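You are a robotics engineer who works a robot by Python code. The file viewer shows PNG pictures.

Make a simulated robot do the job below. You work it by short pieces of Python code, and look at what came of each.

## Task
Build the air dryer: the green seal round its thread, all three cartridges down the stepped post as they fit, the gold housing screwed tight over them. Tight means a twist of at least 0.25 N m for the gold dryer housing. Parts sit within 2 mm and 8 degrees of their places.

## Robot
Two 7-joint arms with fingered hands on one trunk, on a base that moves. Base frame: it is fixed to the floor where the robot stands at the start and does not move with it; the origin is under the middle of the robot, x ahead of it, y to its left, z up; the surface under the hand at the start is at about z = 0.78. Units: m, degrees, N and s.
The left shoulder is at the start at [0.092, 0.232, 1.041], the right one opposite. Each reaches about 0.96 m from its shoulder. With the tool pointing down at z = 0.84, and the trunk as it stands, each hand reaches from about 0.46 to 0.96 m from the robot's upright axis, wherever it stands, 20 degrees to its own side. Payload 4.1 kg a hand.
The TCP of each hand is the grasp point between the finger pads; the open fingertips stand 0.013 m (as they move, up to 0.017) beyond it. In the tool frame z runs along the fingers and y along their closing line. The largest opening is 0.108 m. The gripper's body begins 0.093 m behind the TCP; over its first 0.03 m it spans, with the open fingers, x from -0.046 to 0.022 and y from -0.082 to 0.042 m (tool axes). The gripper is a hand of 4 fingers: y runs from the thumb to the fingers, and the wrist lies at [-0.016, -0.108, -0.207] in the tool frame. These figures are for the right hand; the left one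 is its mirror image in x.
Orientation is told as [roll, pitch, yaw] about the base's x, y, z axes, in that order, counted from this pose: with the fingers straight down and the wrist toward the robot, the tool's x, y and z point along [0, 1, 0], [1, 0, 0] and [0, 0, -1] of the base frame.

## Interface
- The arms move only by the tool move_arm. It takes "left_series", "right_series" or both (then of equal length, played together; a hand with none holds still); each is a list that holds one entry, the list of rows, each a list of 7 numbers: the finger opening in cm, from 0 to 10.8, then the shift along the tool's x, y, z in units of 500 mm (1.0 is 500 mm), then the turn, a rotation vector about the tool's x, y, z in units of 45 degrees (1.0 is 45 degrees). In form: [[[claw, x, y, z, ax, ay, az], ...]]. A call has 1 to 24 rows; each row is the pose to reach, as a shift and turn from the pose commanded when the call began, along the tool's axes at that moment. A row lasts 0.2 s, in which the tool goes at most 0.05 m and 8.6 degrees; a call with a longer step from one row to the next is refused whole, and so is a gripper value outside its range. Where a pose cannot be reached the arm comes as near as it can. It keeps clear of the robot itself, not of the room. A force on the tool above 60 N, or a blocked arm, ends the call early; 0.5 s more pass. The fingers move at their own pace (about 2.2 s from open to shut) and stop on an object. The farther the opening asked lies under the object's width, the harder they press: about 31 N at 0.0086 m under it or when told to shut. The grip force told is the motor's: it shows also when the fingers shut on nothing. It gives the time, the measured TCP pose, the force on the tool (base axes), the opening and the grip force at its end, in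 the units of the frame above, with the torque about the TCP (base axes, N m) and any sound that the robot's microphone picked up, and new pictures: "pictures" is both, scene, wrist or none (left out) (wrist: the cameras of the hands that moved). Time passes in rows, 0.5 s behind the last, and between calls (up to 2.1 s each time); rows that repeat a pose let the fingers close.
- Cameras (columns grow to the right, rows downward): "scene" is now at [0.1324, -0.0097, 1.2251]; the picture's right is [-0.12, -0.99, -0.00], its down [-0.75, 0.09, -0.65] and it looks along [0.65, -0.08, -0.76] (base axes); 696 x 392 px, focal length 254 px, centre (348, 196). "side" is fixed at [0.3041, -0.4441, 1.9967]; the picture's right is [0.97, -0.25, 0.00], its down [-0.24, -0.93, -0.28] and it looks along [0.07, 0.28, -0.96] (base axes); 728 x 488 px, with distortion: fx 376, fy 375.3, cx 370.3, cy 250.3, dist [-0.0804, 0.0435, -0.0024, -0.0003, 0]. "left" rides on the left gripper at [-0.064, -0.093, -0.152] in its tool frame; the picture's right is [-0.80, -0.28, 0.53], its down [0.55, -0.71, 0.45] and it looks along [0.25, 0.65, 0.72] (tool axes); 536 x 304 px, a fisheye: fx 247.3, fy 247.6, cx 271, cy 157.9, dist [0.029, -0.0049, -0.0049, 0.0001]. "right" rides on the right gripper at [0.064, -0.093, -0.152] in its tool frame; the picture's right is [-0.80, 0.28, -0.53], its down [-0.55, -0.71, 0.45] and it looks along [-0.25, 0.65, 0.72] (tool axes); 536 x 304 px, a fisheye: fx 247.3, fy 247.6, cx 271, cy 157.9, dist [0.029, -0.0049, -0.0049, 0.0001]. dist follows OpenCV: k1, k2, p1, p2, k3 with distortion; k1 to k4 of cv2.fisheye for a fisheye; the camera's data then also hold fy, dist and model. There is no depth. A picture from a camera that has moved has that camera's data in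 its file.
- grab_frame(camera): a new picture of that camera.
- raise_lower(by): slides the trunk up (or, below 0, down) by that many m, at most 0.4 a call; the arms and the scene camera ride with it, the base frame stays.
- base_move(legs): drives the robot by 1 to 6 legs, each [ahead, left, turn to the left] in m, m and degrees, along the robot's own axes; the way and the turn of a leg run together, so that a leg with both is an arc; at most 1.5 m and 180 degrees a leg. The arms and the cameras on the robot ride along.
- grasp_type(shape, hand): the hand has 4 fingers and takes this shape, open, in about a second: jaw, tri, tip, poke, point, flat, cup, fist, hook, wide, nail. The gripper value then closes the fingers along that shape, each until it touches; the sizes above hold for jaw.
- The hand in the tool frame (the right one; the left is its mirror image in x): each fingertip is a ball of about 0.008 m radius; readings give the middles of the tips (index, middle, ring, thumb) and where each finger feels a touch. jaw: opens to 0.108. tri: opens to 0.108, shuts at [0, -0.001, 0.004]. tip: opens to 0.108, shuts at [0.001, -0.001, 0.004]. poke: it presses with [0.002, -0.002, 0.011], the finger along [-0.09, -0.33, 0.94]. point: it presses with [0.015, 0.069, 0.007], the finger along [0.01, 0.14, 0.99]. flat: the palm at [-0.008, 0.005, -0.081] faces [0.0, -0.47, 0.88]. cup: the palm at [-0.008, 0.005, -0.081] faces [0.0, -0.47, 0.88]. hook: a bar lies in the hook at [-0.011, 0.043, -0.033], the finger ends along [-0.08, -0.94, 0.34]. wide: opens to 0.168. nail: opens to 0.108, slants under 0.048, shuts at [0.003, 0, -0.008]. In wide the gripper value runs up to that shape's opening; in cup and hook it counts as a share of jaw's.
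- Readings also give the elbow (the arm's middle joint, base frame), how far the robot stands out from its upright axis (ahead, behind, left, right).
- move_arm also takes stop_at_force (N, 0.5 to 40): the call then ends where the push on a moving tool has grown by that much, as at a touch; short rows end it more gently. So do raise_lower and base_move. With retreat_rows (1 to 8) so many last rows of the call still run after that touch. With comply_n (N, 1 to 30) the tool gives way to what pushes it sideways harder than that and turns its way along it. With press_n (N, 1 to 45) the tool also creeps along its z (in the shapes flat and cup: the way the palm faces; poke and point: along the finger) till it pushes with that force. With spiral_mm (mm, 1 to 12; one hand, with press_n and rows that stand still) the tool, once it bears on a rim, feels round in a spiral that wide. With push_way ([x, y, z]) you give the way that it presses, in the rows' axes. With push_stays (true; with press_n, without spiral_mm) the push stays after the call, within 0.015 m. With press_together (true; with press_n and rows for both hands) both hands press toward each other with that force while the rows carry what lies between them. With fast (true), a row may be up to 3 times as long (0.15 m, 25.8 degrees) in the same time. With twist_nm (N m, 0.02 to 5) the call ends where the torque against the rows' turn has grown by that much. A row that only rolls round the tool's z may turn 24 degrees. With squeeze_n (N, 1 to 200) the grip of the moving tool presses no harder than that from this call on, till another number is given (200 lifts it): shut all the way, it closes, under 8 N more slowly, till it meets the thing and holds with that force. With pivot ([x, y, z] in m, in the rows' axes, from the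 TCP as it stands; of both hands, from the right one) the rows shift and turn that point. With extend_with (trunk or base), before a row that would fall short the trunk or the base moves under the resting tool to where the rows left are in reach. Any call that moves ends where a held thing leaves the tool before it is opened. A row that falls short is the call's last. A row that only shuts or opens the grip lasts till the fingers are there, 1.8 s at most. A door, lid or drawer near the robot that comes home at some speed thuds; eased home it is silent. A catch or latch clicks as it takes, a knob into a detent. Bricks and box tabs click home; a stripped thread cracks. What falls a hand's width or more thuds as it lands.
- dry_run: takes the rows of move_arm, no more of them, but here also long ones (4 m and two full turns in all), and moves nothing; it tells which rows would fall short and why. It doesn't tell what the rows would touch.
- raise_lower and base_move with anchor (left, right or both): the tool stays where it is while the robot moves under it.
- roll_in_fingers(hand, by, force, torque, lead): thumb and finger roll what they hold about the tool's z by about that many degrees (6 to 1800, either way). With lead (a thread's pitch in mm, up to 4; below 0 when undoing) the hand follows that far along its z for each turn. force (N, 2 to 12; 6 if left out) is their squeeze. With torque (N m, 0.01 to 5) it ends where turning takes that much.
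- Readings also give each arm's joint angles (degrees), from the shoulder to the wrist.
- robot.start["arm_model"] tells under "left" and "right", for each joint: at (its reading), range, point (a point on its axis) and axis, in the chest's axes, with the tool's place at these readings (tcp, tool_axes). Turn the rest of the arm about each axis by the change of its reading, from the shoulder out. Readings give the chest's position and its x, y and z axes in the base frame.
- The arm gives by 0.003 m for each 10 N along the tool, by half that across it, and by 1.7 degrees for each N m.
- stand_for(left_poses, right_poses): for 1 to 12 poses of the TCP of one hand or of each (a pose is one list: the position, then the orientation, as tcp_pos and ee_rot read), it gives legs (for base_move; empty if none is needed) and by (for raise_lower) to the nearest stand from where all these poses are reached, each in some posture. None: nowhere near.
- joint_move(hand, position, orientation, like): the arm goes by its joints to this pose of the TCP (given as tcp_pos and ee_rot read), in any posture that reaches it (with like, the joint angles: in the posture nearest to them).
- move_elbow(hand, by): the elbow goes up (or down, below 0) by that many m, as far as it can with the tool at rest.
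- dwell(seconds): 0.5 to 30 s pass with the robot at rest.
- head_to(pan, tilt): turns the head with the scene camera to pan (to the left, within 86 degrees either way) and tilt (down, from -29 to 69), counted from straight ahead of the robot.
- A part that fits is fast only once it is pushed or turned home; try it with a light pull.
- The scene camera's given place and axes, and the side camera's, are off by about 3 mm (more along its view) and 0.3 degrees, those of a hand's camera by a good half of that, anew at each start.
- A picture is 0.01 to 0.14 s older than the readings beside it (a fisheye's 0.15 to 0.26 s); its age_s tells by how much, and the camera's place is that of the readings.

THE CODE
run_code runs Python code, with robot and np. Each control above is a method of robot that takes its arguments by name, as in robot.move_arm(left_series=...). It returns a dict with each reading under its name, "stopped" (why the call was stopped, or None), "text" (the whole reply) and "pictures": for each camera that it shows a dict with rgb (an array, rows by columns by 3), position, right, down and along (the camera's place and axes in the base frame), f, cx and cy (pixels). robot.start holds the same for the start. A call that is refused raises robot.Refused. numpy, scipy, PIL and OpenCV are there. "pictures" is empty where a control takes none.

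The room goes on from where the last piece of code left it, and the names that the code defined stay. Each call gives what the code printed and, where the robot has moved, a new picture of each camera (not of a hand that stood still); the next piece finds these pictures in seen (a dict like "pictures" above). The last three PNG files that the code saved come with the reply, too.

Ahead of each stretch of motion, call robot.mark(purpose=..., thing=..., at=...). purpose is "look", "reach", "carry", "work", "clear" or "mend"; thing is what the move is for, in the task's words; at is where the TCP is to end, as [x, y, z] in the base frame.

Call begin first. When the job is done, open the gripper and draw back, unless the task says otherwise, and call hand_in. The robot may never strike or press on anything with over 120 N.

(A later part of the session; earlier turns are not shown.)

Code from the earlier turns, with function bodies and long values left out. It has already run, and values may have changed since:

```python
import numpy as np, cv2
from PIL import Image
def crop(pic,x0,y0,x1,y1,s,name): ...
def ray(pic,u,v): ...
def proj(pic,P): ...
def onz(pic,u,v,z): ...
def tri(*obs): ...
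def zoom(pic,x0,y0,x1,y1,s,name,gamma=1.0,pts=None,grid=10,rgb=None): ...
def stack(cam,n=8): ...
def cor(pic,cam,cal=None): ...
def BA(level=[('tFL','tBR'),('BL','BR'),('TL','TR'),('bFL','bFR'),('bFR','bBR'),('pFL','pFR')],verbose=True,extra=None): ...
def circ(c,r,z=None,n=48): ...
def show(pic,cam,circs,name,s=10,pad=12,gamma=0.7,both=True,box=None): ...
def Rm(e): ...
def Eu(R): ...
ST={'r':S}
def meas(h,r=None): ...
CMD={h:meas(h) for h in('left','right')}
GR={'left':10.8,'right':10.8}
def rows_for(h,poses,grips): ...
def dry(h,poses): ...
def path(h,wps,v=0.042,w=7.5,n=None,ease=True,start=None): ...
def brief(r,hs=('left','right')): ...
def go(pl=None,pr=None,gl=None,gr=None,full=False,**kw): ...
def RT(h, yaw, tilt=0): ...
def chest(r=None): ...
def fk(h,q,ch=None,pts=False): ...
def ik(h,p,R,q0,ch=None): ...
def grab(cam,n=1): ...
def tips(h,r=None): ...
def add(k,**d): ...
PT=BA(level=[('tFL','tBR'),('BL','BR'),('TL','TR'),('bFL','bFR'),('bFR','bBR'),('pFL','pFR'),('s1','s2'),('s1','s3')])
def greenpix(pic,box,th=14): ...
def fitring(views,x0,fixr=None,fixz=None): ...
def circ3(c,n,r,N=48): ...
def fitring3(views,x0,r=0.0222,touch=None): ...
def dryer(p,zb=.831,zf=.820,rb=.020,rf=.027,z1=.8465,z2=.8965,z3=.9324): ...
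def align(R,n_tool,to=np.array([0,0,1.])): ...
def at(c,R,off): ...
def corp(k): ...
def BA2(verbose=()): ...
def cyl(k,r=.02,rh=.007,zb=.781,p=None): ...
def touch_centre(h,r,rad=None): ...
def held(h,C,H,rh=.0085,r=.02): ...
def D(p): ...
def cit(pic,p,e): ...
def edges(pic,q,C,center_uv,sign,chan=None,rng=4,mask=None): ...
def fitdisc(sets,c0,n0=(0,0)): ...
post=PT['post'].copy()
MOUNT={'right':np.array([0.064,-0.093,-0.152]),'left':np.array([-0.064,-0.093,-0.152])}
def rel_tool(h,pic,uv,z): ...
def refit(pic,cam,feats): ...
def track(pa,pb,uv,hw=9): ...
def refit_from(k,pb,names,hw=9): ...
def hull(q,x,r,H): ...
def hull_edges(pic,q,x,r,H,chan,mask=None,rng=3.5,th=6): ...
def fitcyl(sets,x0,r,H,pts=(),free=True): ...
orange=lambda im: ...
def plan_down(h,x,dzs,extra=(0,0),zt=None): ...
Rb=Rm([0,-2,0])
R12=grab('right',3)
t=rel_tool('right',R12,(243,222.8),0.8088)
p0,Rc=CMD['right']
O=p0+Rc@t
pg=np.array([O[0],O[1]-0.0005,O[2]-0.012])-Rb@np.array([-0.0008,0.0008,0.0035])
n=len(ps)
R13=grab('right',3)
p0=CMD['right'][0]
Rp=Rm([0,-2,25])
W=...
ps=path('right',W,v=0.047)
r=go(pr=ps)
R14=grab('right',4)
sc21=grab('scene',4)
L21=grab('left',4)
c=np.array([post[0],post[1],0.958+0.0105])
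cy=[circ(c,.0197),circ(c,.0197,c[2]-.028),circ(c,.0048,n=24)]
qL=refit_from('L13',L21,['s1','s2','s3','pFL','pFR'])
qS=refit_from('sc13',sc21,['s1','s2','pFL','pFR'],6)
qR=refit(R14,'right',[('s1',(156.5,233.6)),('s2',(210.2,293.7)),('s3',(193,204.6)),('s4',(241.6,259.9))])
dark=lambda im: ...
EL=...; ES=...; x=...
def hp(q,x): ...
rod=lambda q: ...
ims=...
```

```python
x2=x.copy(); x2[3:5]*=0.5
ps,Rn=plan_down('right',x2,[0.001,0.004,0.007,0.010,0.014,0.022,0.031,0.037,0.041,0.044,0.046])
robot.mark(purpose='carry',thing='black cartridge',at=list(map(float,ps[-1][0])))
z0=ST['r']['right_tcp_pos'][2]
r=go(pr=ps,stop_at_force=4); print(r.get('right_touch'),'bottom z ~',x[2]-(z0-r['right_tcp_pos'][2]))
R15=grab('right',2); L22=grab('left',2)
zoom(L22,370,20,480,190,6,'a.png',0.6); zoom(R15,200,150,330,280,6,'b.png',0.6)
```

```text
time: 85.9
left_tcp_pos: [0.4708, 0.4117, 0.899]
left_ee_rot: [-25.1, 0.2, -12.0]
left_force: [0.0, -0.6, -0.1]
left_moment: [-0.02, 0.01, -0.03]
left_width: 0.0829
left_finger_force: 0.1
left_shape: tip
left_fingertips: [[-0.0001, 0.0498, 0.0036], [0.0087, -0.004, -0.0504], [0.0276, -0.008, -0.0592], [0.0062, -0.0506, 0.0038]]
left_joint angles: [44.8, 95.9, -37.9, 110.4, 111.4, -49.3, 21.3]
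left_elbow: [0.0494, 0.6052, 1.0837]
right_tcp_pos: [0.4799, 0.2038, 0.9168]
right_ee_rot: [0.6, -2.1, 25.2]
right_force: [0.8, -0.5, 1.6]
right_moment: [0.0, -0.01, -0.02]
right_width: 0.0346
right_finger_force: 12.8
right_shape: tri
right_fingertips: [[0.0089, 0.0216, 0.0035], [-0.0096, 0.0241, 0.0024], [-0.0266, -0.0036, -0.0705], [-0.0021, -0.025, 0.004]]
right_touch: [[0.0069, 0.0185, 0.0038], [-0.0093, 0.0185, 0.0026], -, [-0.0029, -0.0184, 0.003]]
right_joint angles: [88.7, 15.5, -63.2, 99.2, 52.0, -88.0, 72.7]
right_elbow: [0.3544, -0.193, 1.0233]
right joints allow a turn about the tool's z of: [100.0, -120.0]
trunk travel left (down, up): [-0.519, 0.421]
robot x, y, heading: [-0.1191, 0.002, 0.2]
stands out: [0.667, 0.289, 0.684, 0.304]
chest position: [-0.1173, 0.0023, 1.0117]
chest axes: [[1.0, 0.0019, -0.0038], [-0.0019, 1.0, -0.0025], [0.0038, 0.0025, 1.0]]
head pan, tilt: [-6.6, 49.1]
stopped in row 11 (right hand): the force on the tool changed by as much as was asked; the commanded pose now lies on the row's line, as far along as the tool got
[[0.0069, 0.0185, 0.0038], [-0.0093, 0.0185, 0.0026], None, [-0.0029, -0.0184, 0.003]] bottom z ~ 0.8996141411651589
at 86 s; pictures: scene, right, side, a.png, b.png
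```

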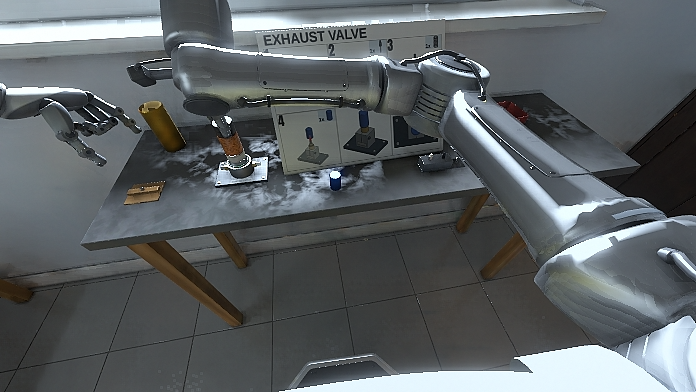

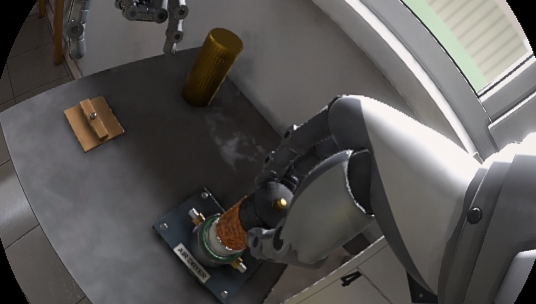

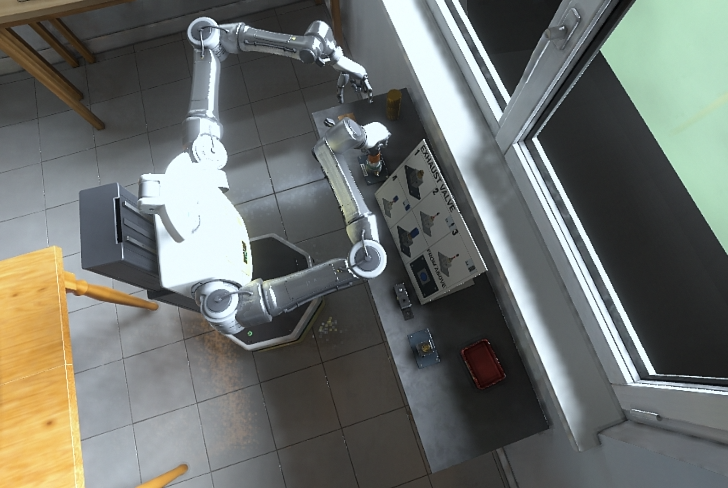

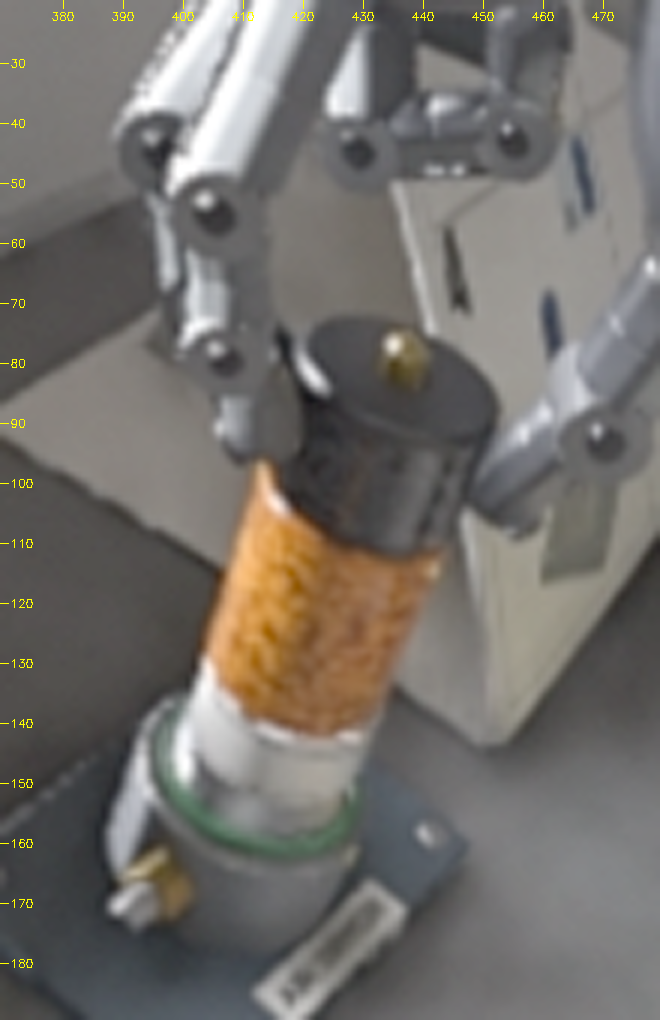

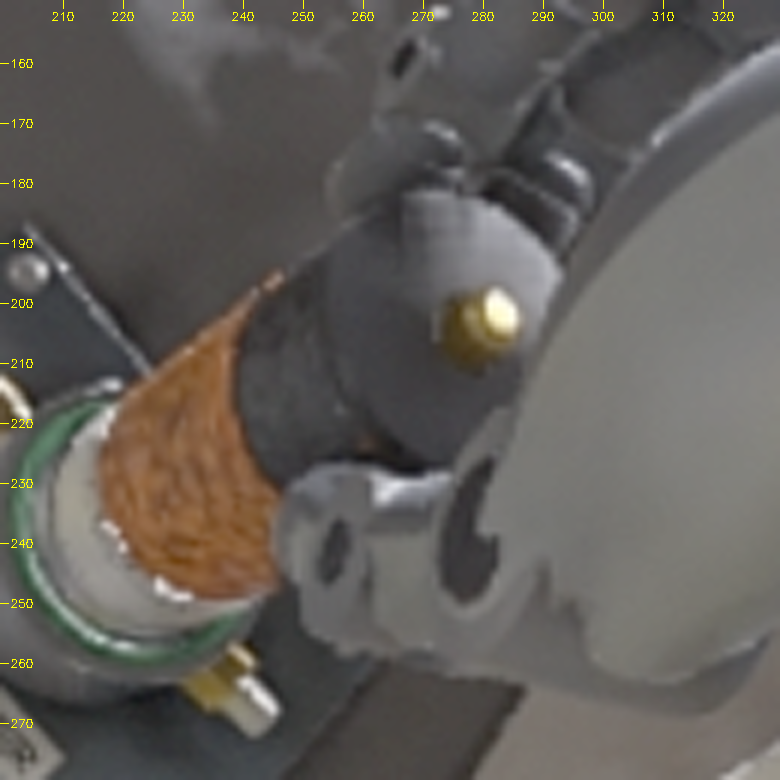

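```python
def campose(h,p,R):
    pic=dict(R14 if h=='right' else L21); s=1 if h=='right' else -1
    pic['position']=p+R@MOUNT[h]; pic['right']=R@np.array([-0.797,0.283*s,-0.533*s]); pic['down']=R@np.array([-0.549*s,-0.706,0.448]); pic['along']=R@np.array([-0.249*s,0.65,0.718]); return pic
ax=np.array([[post[0],post[1],z] for z in(.79,.82,.93,1.0,1.05)])
for p,e in[((.43,-.06,.96),(0,-25,30)),((.43,-.06,.96),(0,-35,35)),((.43,-.06,.94),(15,-35,35)),((.43,-.07,.97),(10,-30,30))]:
    q=campose('right',np.array(p),Rm(e)); print(p,e,q['position'],proj(q,ax).round().tolist(),dry('right',[(np.array(p),Rm(e))]).split('\n')[0])
for sgn in(1,-1):
    q=np.array(ST['r']['left_joint angles']); o=[]
    for yaw in range(-10,sgn*175,sgn*20):
        q,e,m=ik('left',np.array([.484,.2,.92]),RT('left',yaw),q); o.append((yaw,round(e),round(m)))
        if e>5:break
    print(o,q.round())
hs=PT['house']
Ws=[((hs[0],hs[1],.93),RT('left',20)),((hs[0],hs[1],.88),RT('left',20)),((hs[0],hs[1],1.04),RT('left',25)),((.484,.2,1.04),RT('left',30)),((.484,.2,.925),RT('left',30))]+[((.484,.2,.92),RT('left',y)) for y in range(15,-170,-15)]
print(dry('left',Ws))
```

```text
(0.43, -0.06, 0.96) (0, -25, 30) [ 0.2694 -0.0788  1.0585] [[115.0, 139.0], [120.0, 125.0], [147.0, 65.0], [171.0, 22.0], [191.0, -10.0]] every row is in reach
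(0.43, -0.06, 0.96) (0, -35, 35) [ 0.2595 -0.1013  1.0312] [[112.0, 161.0], [119.0, 147.0], [149.0, 89.0], [173.0, 49.0], [193.0, 20.0]] every row is in reach
(0.43, -0.06, 0.94) (15, -35, 35) [ 0.2779 -0.139   1.0205] [[146.0, 183.0], [150.0, 169.0], [168.0, 109.0], [184.0, 67.0], [196.0, 37.0]] every row is in reach
(0.43, -0.07, 0.97) (10, -30, 30) [ 0.2723 -0.1187  1.0628] [[124.0, 172.0], [127.0, 159.0], [145.0, 101.0], [161.0, 58.0], [174.0, 27.0]] every row is in reach
[(-10, 0, 14), (10, 0, 14), (30, 0, 16), (50, 0, 20), (70, 0, 24), (90, 0, 14), (110, 0, 5), (130, 0, 0), (150, 10, 0)] [ 131.   24. -147.   74.  163.  -96.  172.]
[(-10, 0, 14), (-30, 0, 18), (-50, 0, 24), (-70, 0, 32), (-90, 0, 39), (-110, 0, 29), (-130, 0, 20), (-150, 0, 12), (-170, 0, 6)] [ 102.   49.  -86.   76.  141. -109. -118.]
left hand would fall short: row 5, 6, 7, 8, 9, 10, 11, 12, 13, 14, 15, 16, 17, 18 (row 5: the arm would meet the other arm; short by 0.098 m and 0.0 degrees; another posture of the arm reaches the last pose; with extend_with the robot looks for a place from which the rows are in reach)
left fingertips at the last pose, as now bent (base frame): [[0.436, 0.187, 0.915], [0.491, 0.193, 0.969], [0.5, 0.176, 0.978], [0.534, 0.208, 0.915]]
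at 86 s; pictures: scene, side
```

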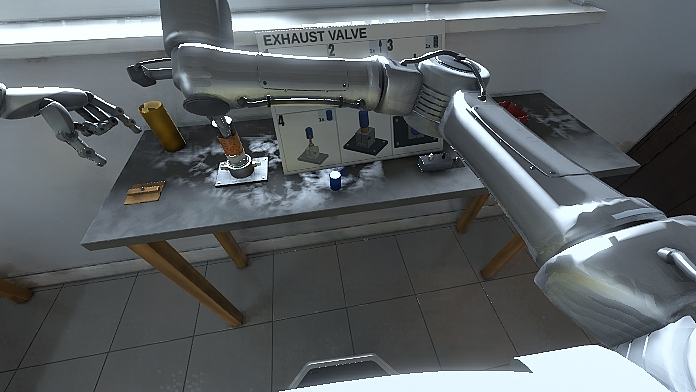

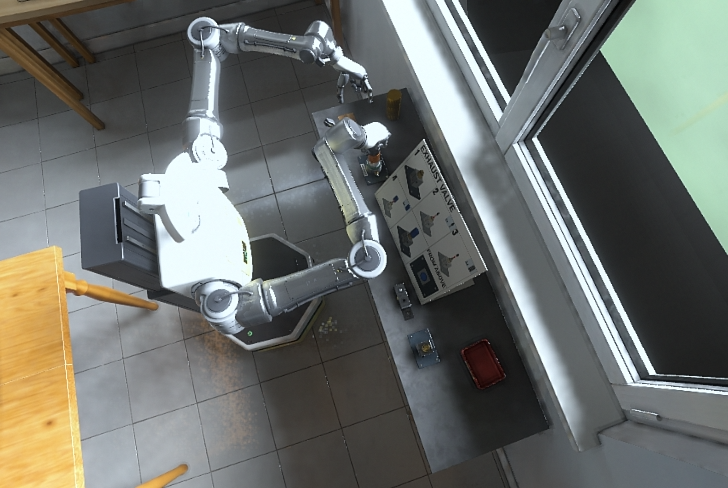

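```python
p0,Rc=CMD['right']
park=(np.array([0.43,-0.08,0.96]),Rm([8,-30,38]))
ps=[(p0,Rc),(p0+[0,0,0.004],Rc)]+path('right',[(p0+[0,0,0.035],Rc),(p0+[-0.015,-0.05,0.055],Rm([2,-6,27])),park],start=(p0+[0,0,0.004],Rc),v=0.04)
print(len(ps),dry('right',ps))
robot.mark(purpose='clear',thing='black cartridge',at=[0.43,-0.08,0.96])
r=go(pr=ps,gr=[5.0,5.6,6.2,6.4,6.6,6.8,7.0])
# sill front edge as a horizontal line seen in two cameras
def plane(q,a,b):
    o,d1=ray(q,*a);_,d2=ray(q,*b);n=np.cross(d1,d2);return o,n/np.linalg.norm(n)
def line(P1,P2,y):
    A=np.array([P1[1],P2[1],[0,1,0]]);return np.linalg.solve(A,[P1[1]@P1[0],P2[1]@P2[0],y])
Ps=plane(corp('sc0'),(230,55.5),(540,34.5)); Pl=plane(corp('L0'),(265,228),(388,140)); Pd=plane(corp('sd0'),(420,82),(452,150))
for y in(0.1,0.4): print('sill',line(Ps,Pl,y),line(Ps,Pd,y))
print('table back',onz(corp('sc0'),160,156,.78),onz(corp('sc0'),262,145,.78))
```

```text
13 every row is in reach
right fingertips at the last pose, as now bent (base frame): [[0.439, -0.06, 0.968], [0.453, -0.073, 0.968], [0.422, -0.131, 1.015], [0.414, -0.093, 0.944]]
t 90.0 stopped: None
  right [0.4274, -0.0812, 0.9596] [7.5, -29.8, 37.9] F [0.3, 0.1, -0.8] M [-0.01, 0.04, -0.02] w 0.0698 gf 0.0
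sill [0.6788 0.1    1.0302] [0.6858 0.1    1.0277]
sill [0.66   0.4    1.0308] [0.6616 0.4    1.0302]
table back [0.704  0.4326 0.78  ] [0.7194 0.166  0.78  ]
at 90 s; pictures: scene, right, side
```

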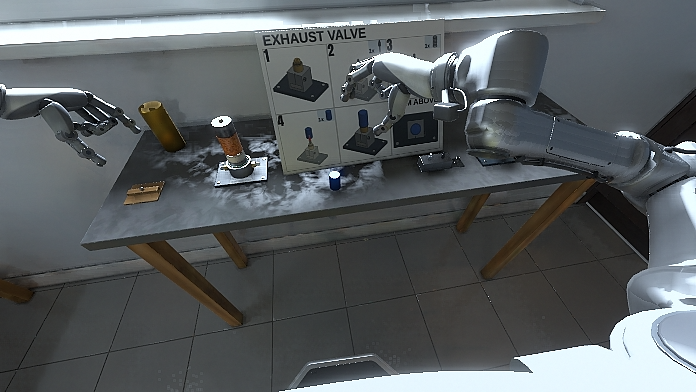

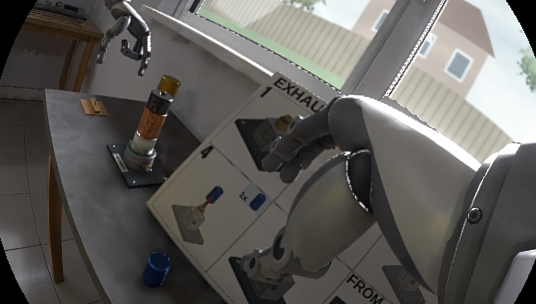

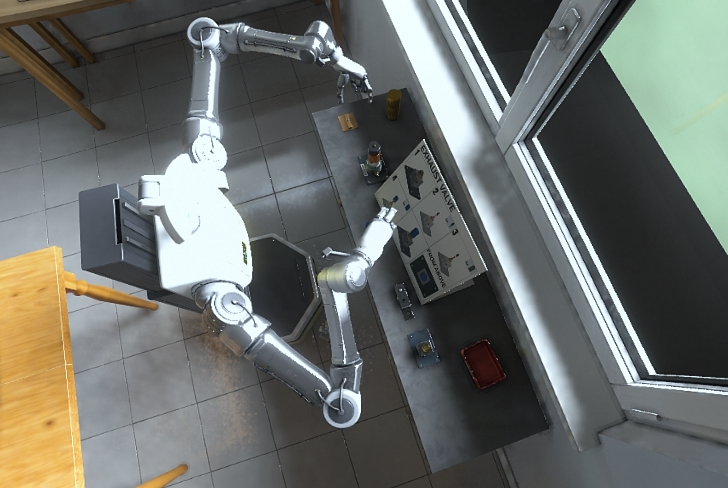

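```python
hs=PT['house'].copy()
robot.mark(purpose='reach',thing='gold housing',at=[float(hs[0]),float(hs[1]),0.872])
r=robot.grasp_type(shape='tri',hand='left'); ST['r']=r; print(r['left_fingertips'])
GR['left']=10.8
Rh=Rm([0,-2,25])
W=[((0.53,0.40,0.925),Rm([-10,-14,8])),((0.585,0.395,0.917),Rm([0,-20,22])),((hs[0]-0.002,hs[1]-0.001,0.903),Rm([0,-14,25]))]
ps=path('left',W,v=0.03); print(len(ps),dry('left',ps))
# clearance of index tip over the housing and of the knuckles from the sill
for p,R in ps:
    f=p+R@np.array([-0.009,0.05,0.004]); k=[p+R@np.array(v) for v in([-0.022,0.042,-0.093],[-0.022,0.042,-0.123],[-0.02,0.07,-0.04])]
    print(f.round(3),round(float(np.hypot(*(f-hs)[:2])),3),[a[[0,2]].round(3).tolist() for a in k])
```

```text
[[-0.0091, 0.0597, 0.0045], [0.0098, 0.0552, 0.0038], [0.0276, -0.008, -0.0592], [0.0067, -0.0613, 0.0013]]
10 every row is in reach
left fingertips at the last pose, as now bent (base frame): [[0.665, 0.417, 0.912], [0.653, 0.433, 0.911], [0.576, 0.415, 0.958], [0.551, 0.382, 0.885]]
[0.52  0.39  0.903] 0.089 [[0.516, 0.997], [0.518, 1.025], [0.541, 0.948]]
[0.531 0.392 0.912] 0.079 [[0.521, 1.007], [0.521, 1.035], [0.549, 0.958]]
[0.545 0.393 0.922] 0.064 [[0.528, 1.017], [0.525, 1.046], [0.561, 0.969]]
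[0.561 0.395 0.929] 0.048 [[0.537, 1.024], [0.531, 1.053], [0.573, 0.977]]
[0.577 0.397 0.934] 0.032 [[0.546, 1.028], [0.539, 1.056], [0.586, 0.983]]
[0.594 0.399 0.935] 0.015 [[0.561, 1.027], [0.553, 1.056], [0.602, 0.984]]
[0.613 0.401 0.933] 0.004 [[0.58, 1.024], [0.57, 1.053], [0.621, 0.982]]
[0.633 0.405 0.93 ] 0.024 [[0.6, 1.019], [0.59, 1.047], [0.64, 0.979]]
[0.65  0.41  0.917] 0.042 [[0.625, 1.008], [0.617, 1.037], [0.661, 0.964]]
[0.655 0.413 0.911] 0.048 [[0.633, 1.003], [0.626, 1.033], [0.668, 0.959]]
at 91 s; pictures: scene, left, side
```

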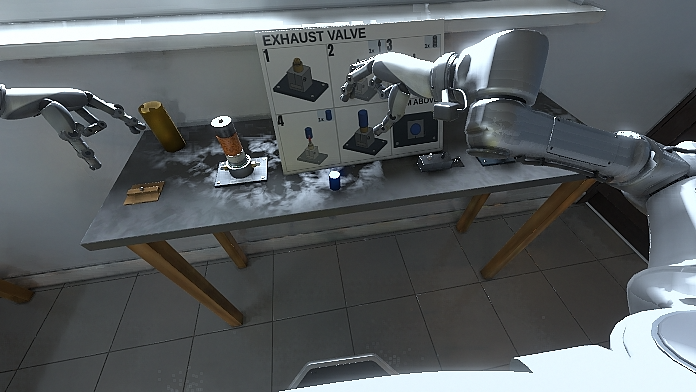

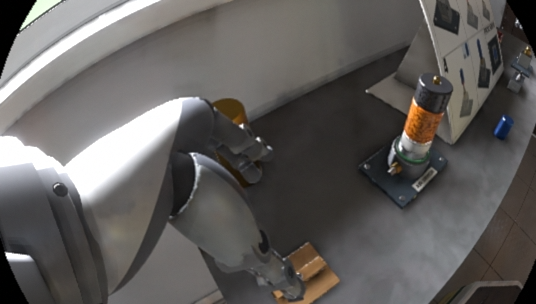

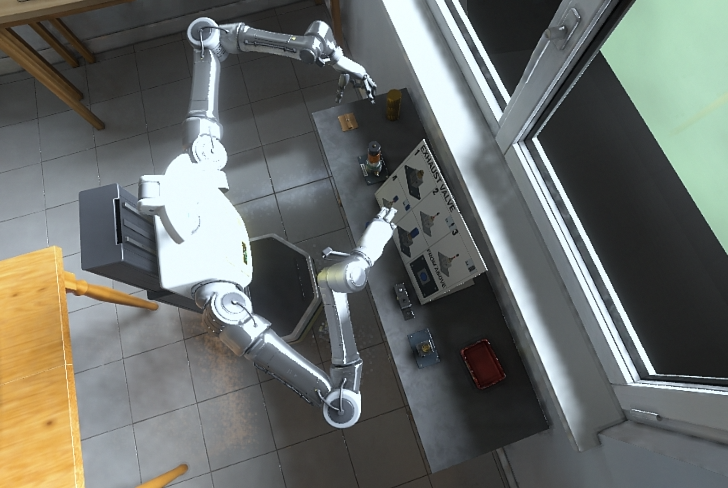

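```python
r=go(pl=ps,gl=list(np.linspace(10.2,7.4,len(ps))))
print(r['left_fingertips'])
L23=grab('left',3); sc23=grab('scene',3); R16=grab('right',3)
cy=[circ(hs,.025),circ(hs,.025,.781)]
show(L23,'left',cy+[tips('left')],'a.png',s=5,pad=14,gamma=.7)
show(sc23,'scene',cy+[tips('left')],'b.png',s=8,pad=10,gamma=.7)
show(R16,'right',[circ(post,.0197,z) for z in(.925,.898,.85,.831)]+[circ(post,.0222,.8205),circ(post,.028,.819)],'c.png',s=8,pad=10,gamma=.6)
```

```text
t 93.4 stopped: None
  left [0.6057, 0.4002, 0.9001] [0.3, -13.7, 25.0] F [0.5, -0.8, 0.2] M [0.02, -0.01, -0.03] w 0.0762 gf 2.6
[[-0.0092, 0.0486, 0.005], [0.009, 0.0454, 0.0054], [0.0276, -0.008, -0.0592], [0.0048, -0.0448, 0.0032]]
at 93 s; pictures: scene, left, side, a.png, b.png, c.png
```

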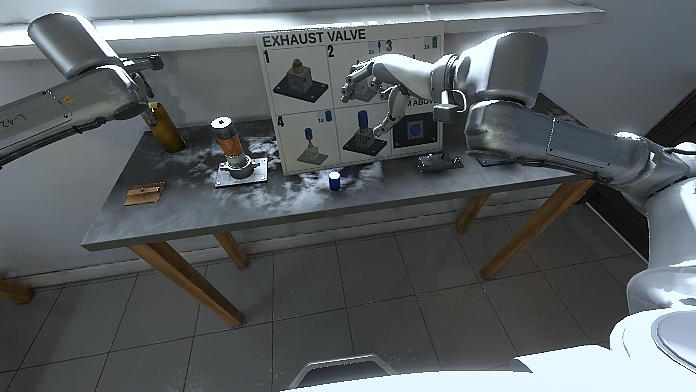

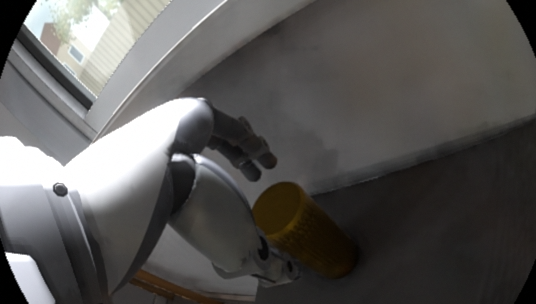

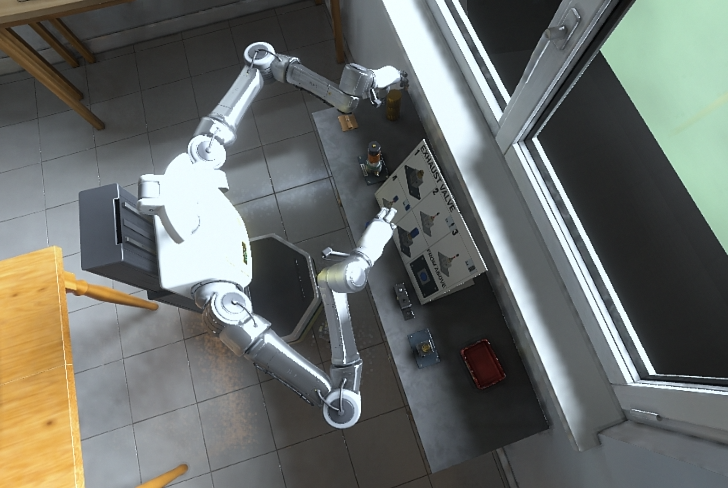

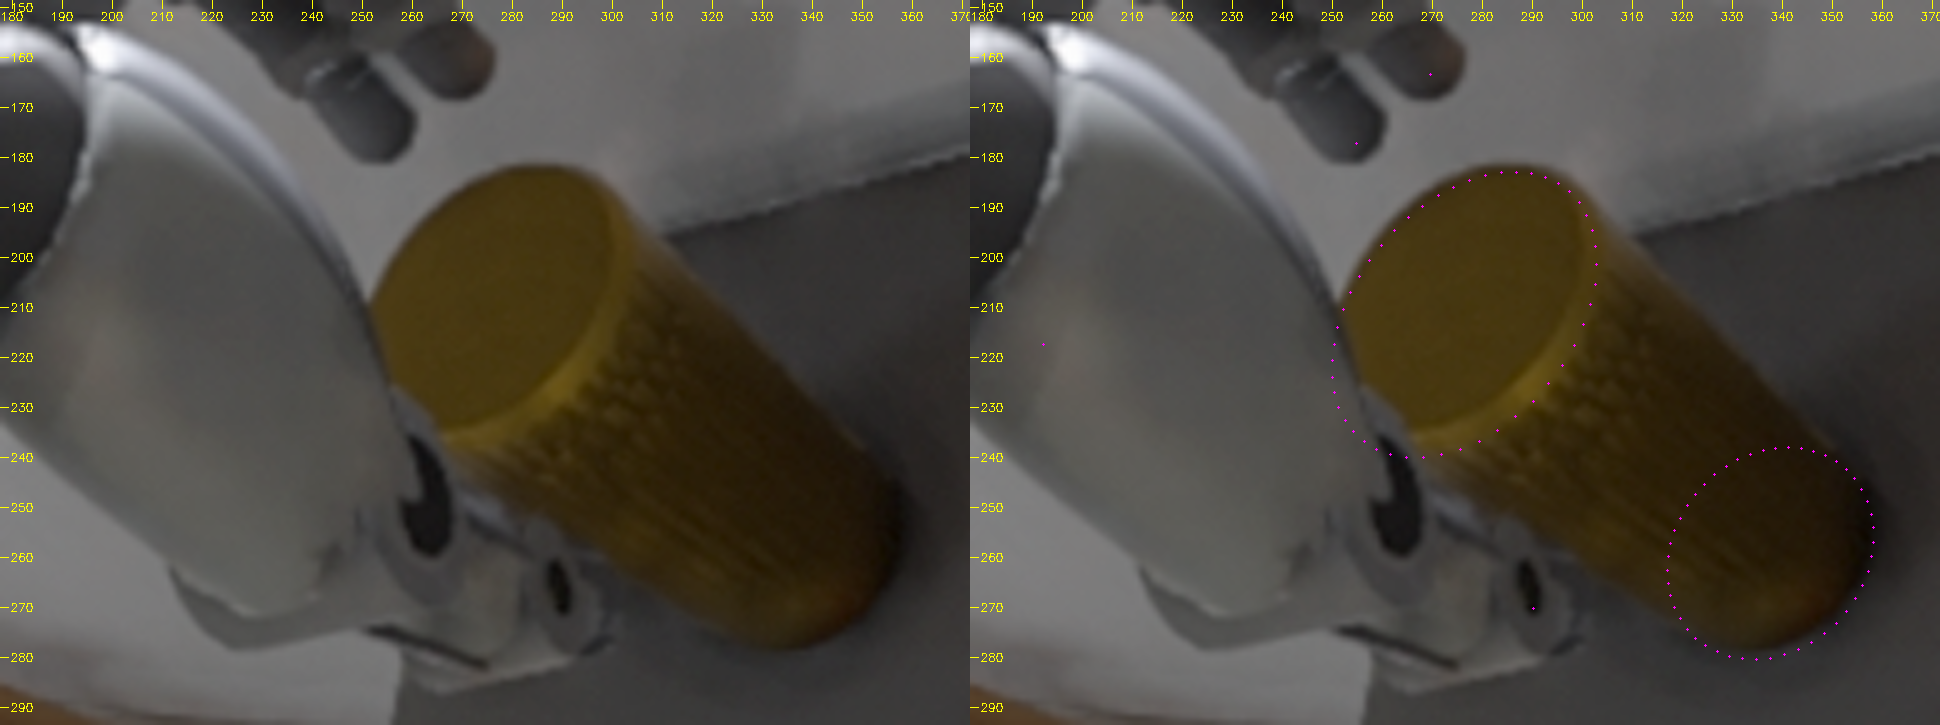

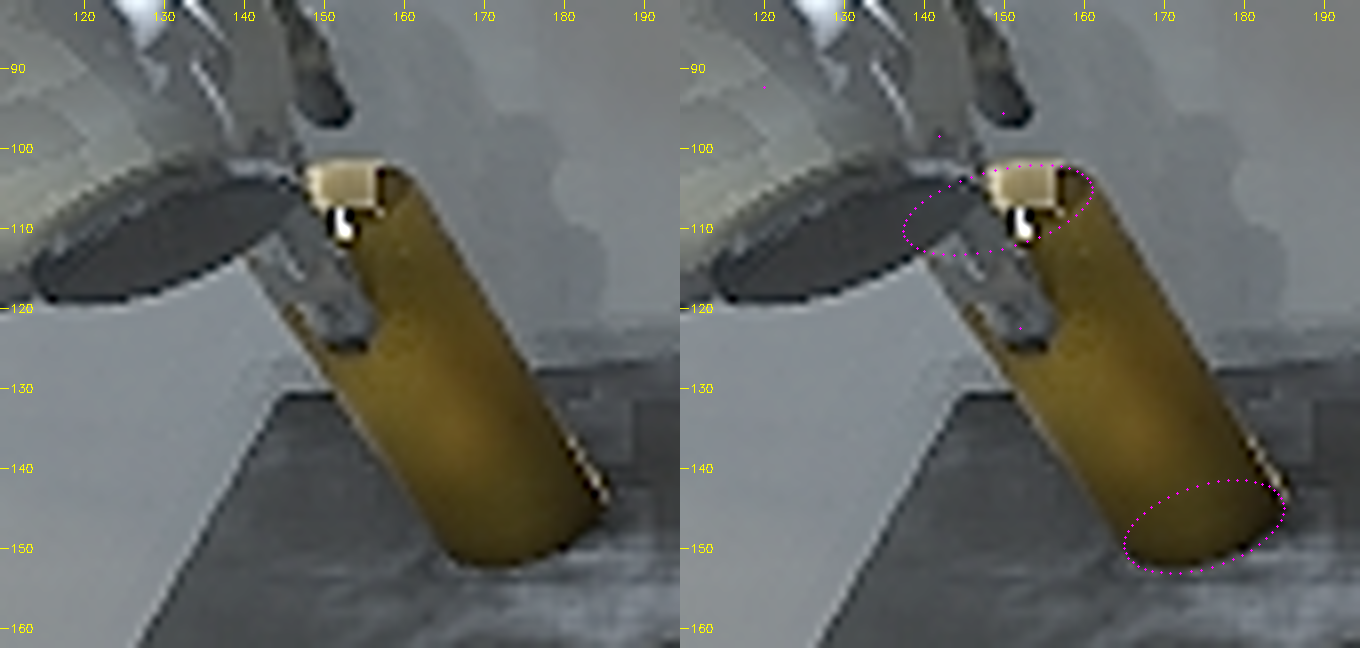

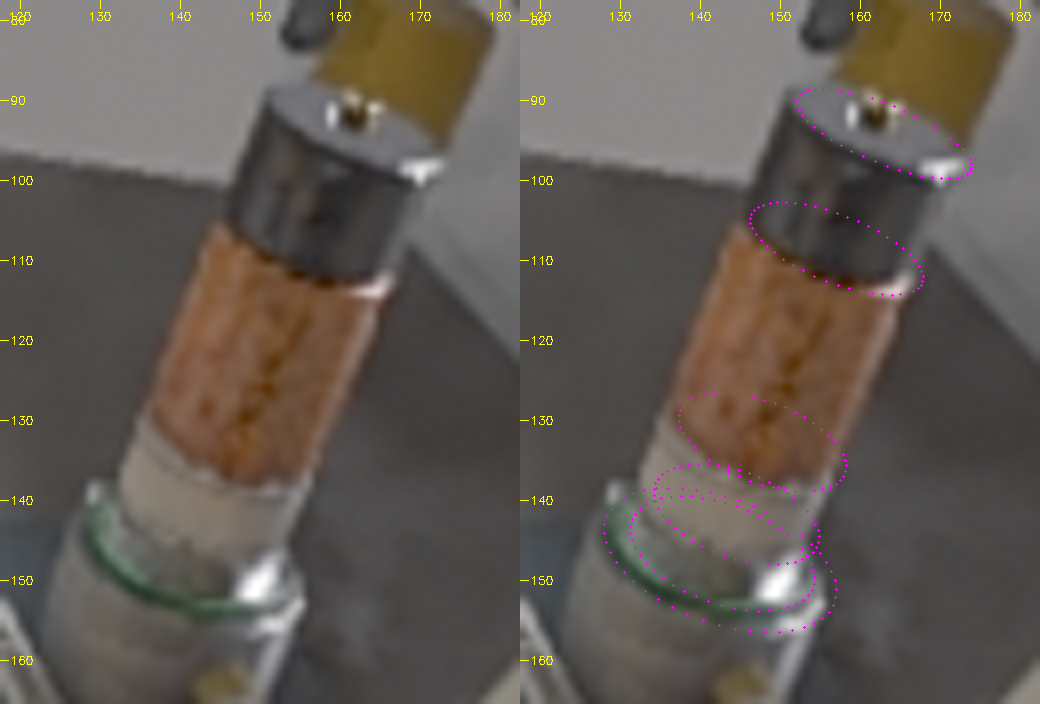

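```python
pg=np.array([hs[0]+0.0005,hs[1],0.874])-Rh@np.array([0.001,0.0008,0]); 
robot.mark(purpose='reach',thing='gold housing',at=list(map(float,pg)))
ps=path('left',[(pg,Rh)],v=0.012,w=5); n=len(ps)
r=go(pl=ps+[ps[-1]]*2,gl=list(np.linspace(7.2,6.4,n))+[2.5,2.5],squeeze_n=22)
print(r.get('left_touch'),r['left_fingertips'],r.get('left_mean force'),touch_centre('left',r))
L24=grab('left',3)
show(L24,'left',cy+[tips('left')],'a.png',s=5,pad=14,gamma=.6)
```

```text
t 96.9 stopped: None
  left [0.6092, 0.4007, 0.8718] [0.2, -1.6, 25.1] F [0.0, 0.5, -0.5] M [-0.04, 0.05, -0.01] w 0.0414 gf 22.2
[[-0.008, 0.024, 0.0037], [0.0091, 0.0245, 0.0044], None, [0.0032, -0.0263, 0.0029]] [[-0.0088, 0.0294, 0.004], [0.0095, 0.0299, 0.0041], [0.0268, -0.0063, -0.07], [0.0033, -0.031, 0.0029]] [0.28, -0.23, 0.07] [ 0.0013 -0.0003  0.026 ]
at 97 s; pictures: scene, left, side, a.png
```

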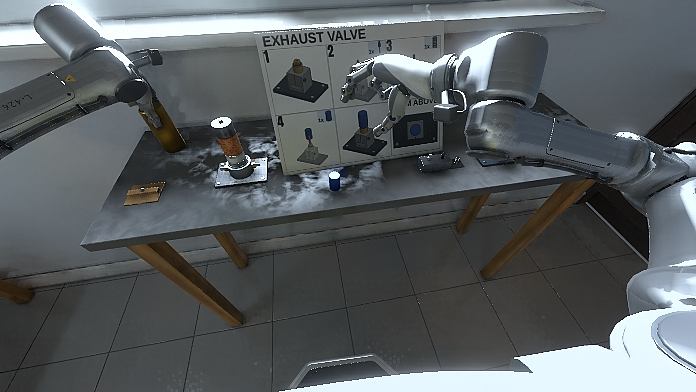

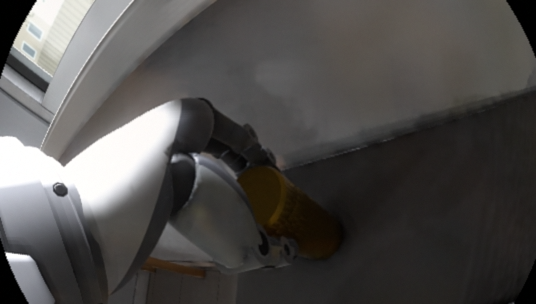

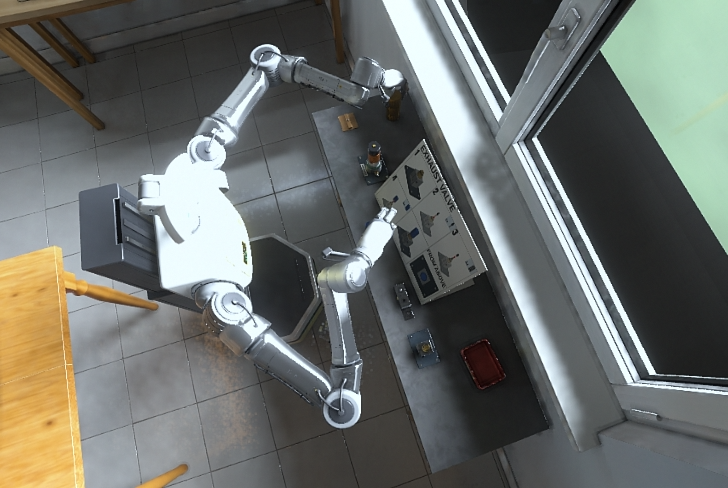

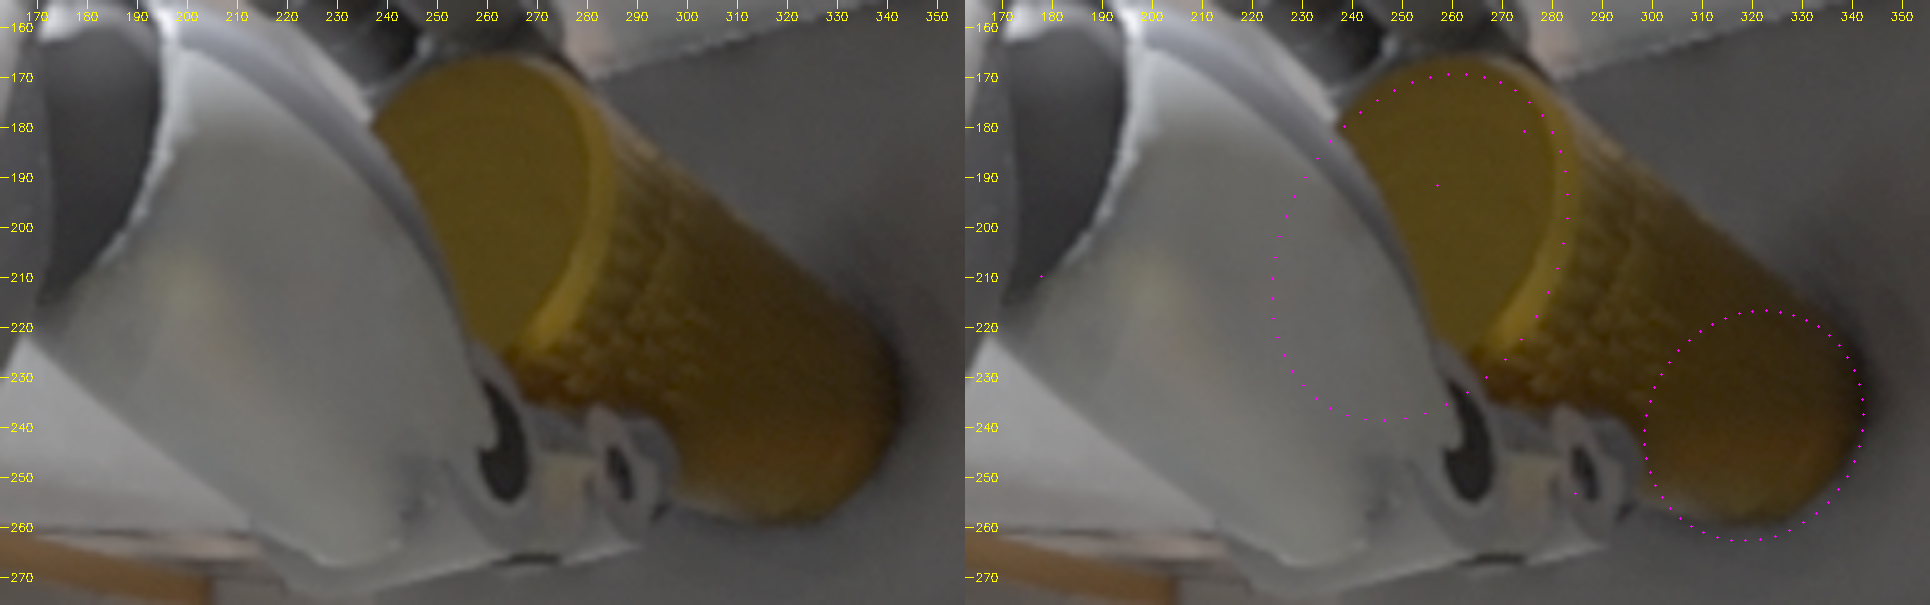

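```python
p0=CMD['left'][0]; Rq=Rm([0,-1.8,35])
HC=np.array([0.0013,-0.0003,0.0])
pt=np.array([post[0]-0.001,post[1],1.035])-Rq@HC
W=[(p0+[-0.002,0,0.015],Rh),((0.555,0.385,0.925),Rh),((0.505,0.33,1.015),Rm([0,-2,30])),((0.487,0.25,1.043),Rm([0,-1.8,34])),(pt,Rq)]
ps=path('left',W,v=0.03); print(len(ps),dry('left',ps))
robot.mark(purpose='carry',thing='gold housing',at=list(map(float,pt)))
r=go(pl=ps); print(r.get('left_touch'),r['left_fingertips'],r['left_joint angles'])
L25=grab('left',4); sc25=grab('scene',4); R17=grab('right',4)
c=np.array([post[0],post[1],1.035-0.091])
cy=[circ(c,.026),circ(c,.026,c[2]+.119)]
st=[circ(post,.0197,z) for z in(.925,.85)]+[np.array([PT[k] for k in('s1','s2','s3','s4')])]
show(L25,'left',cy+st,'a.png',s=4,pad=10,gamma=.6)
show(sc25,'scene',cy+st,'b.png',s=7,pad=10,gamma=.7)
show(R17,'right',cy+st,'c.png',s=6,pad=10,gamma=.6)
```

```text
14 every row is in reach
left fingertips at the last pose, as now bent (base frame): [[0.515, 0.21, 1.03], [0.505, 0.225, 1.03], [0.464, 0.218, 1.103], [0.459, 0.185, 1.03]]
t 100.3 stopped: None
  left [0.485, 0.2008, 1.0334] [0.0, -1.5, 34.8] F [-0.5, 0.1, -3.1] M [0.01, 0.01, 0.0] w 0.0407 gf 22.6
[[-0.0088, 0.0244, 0.0044], [0.0087, 0.025, 0.0036], None, [0.0027, -0.0258, 0.0025]] [[-0.0108, 0.0283, 0.0035], [0.0098, 0.0294, 0.0044], [0.0265, -0.0034, -0.0709], [0.0033, -0.031, 0.0029]] [106.8, 65.3, -77.4, 122.4, 81.0, -102.6, 110.3]
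at 100 s; pictures: scene, left, side, a.png, b.png, c.png
```

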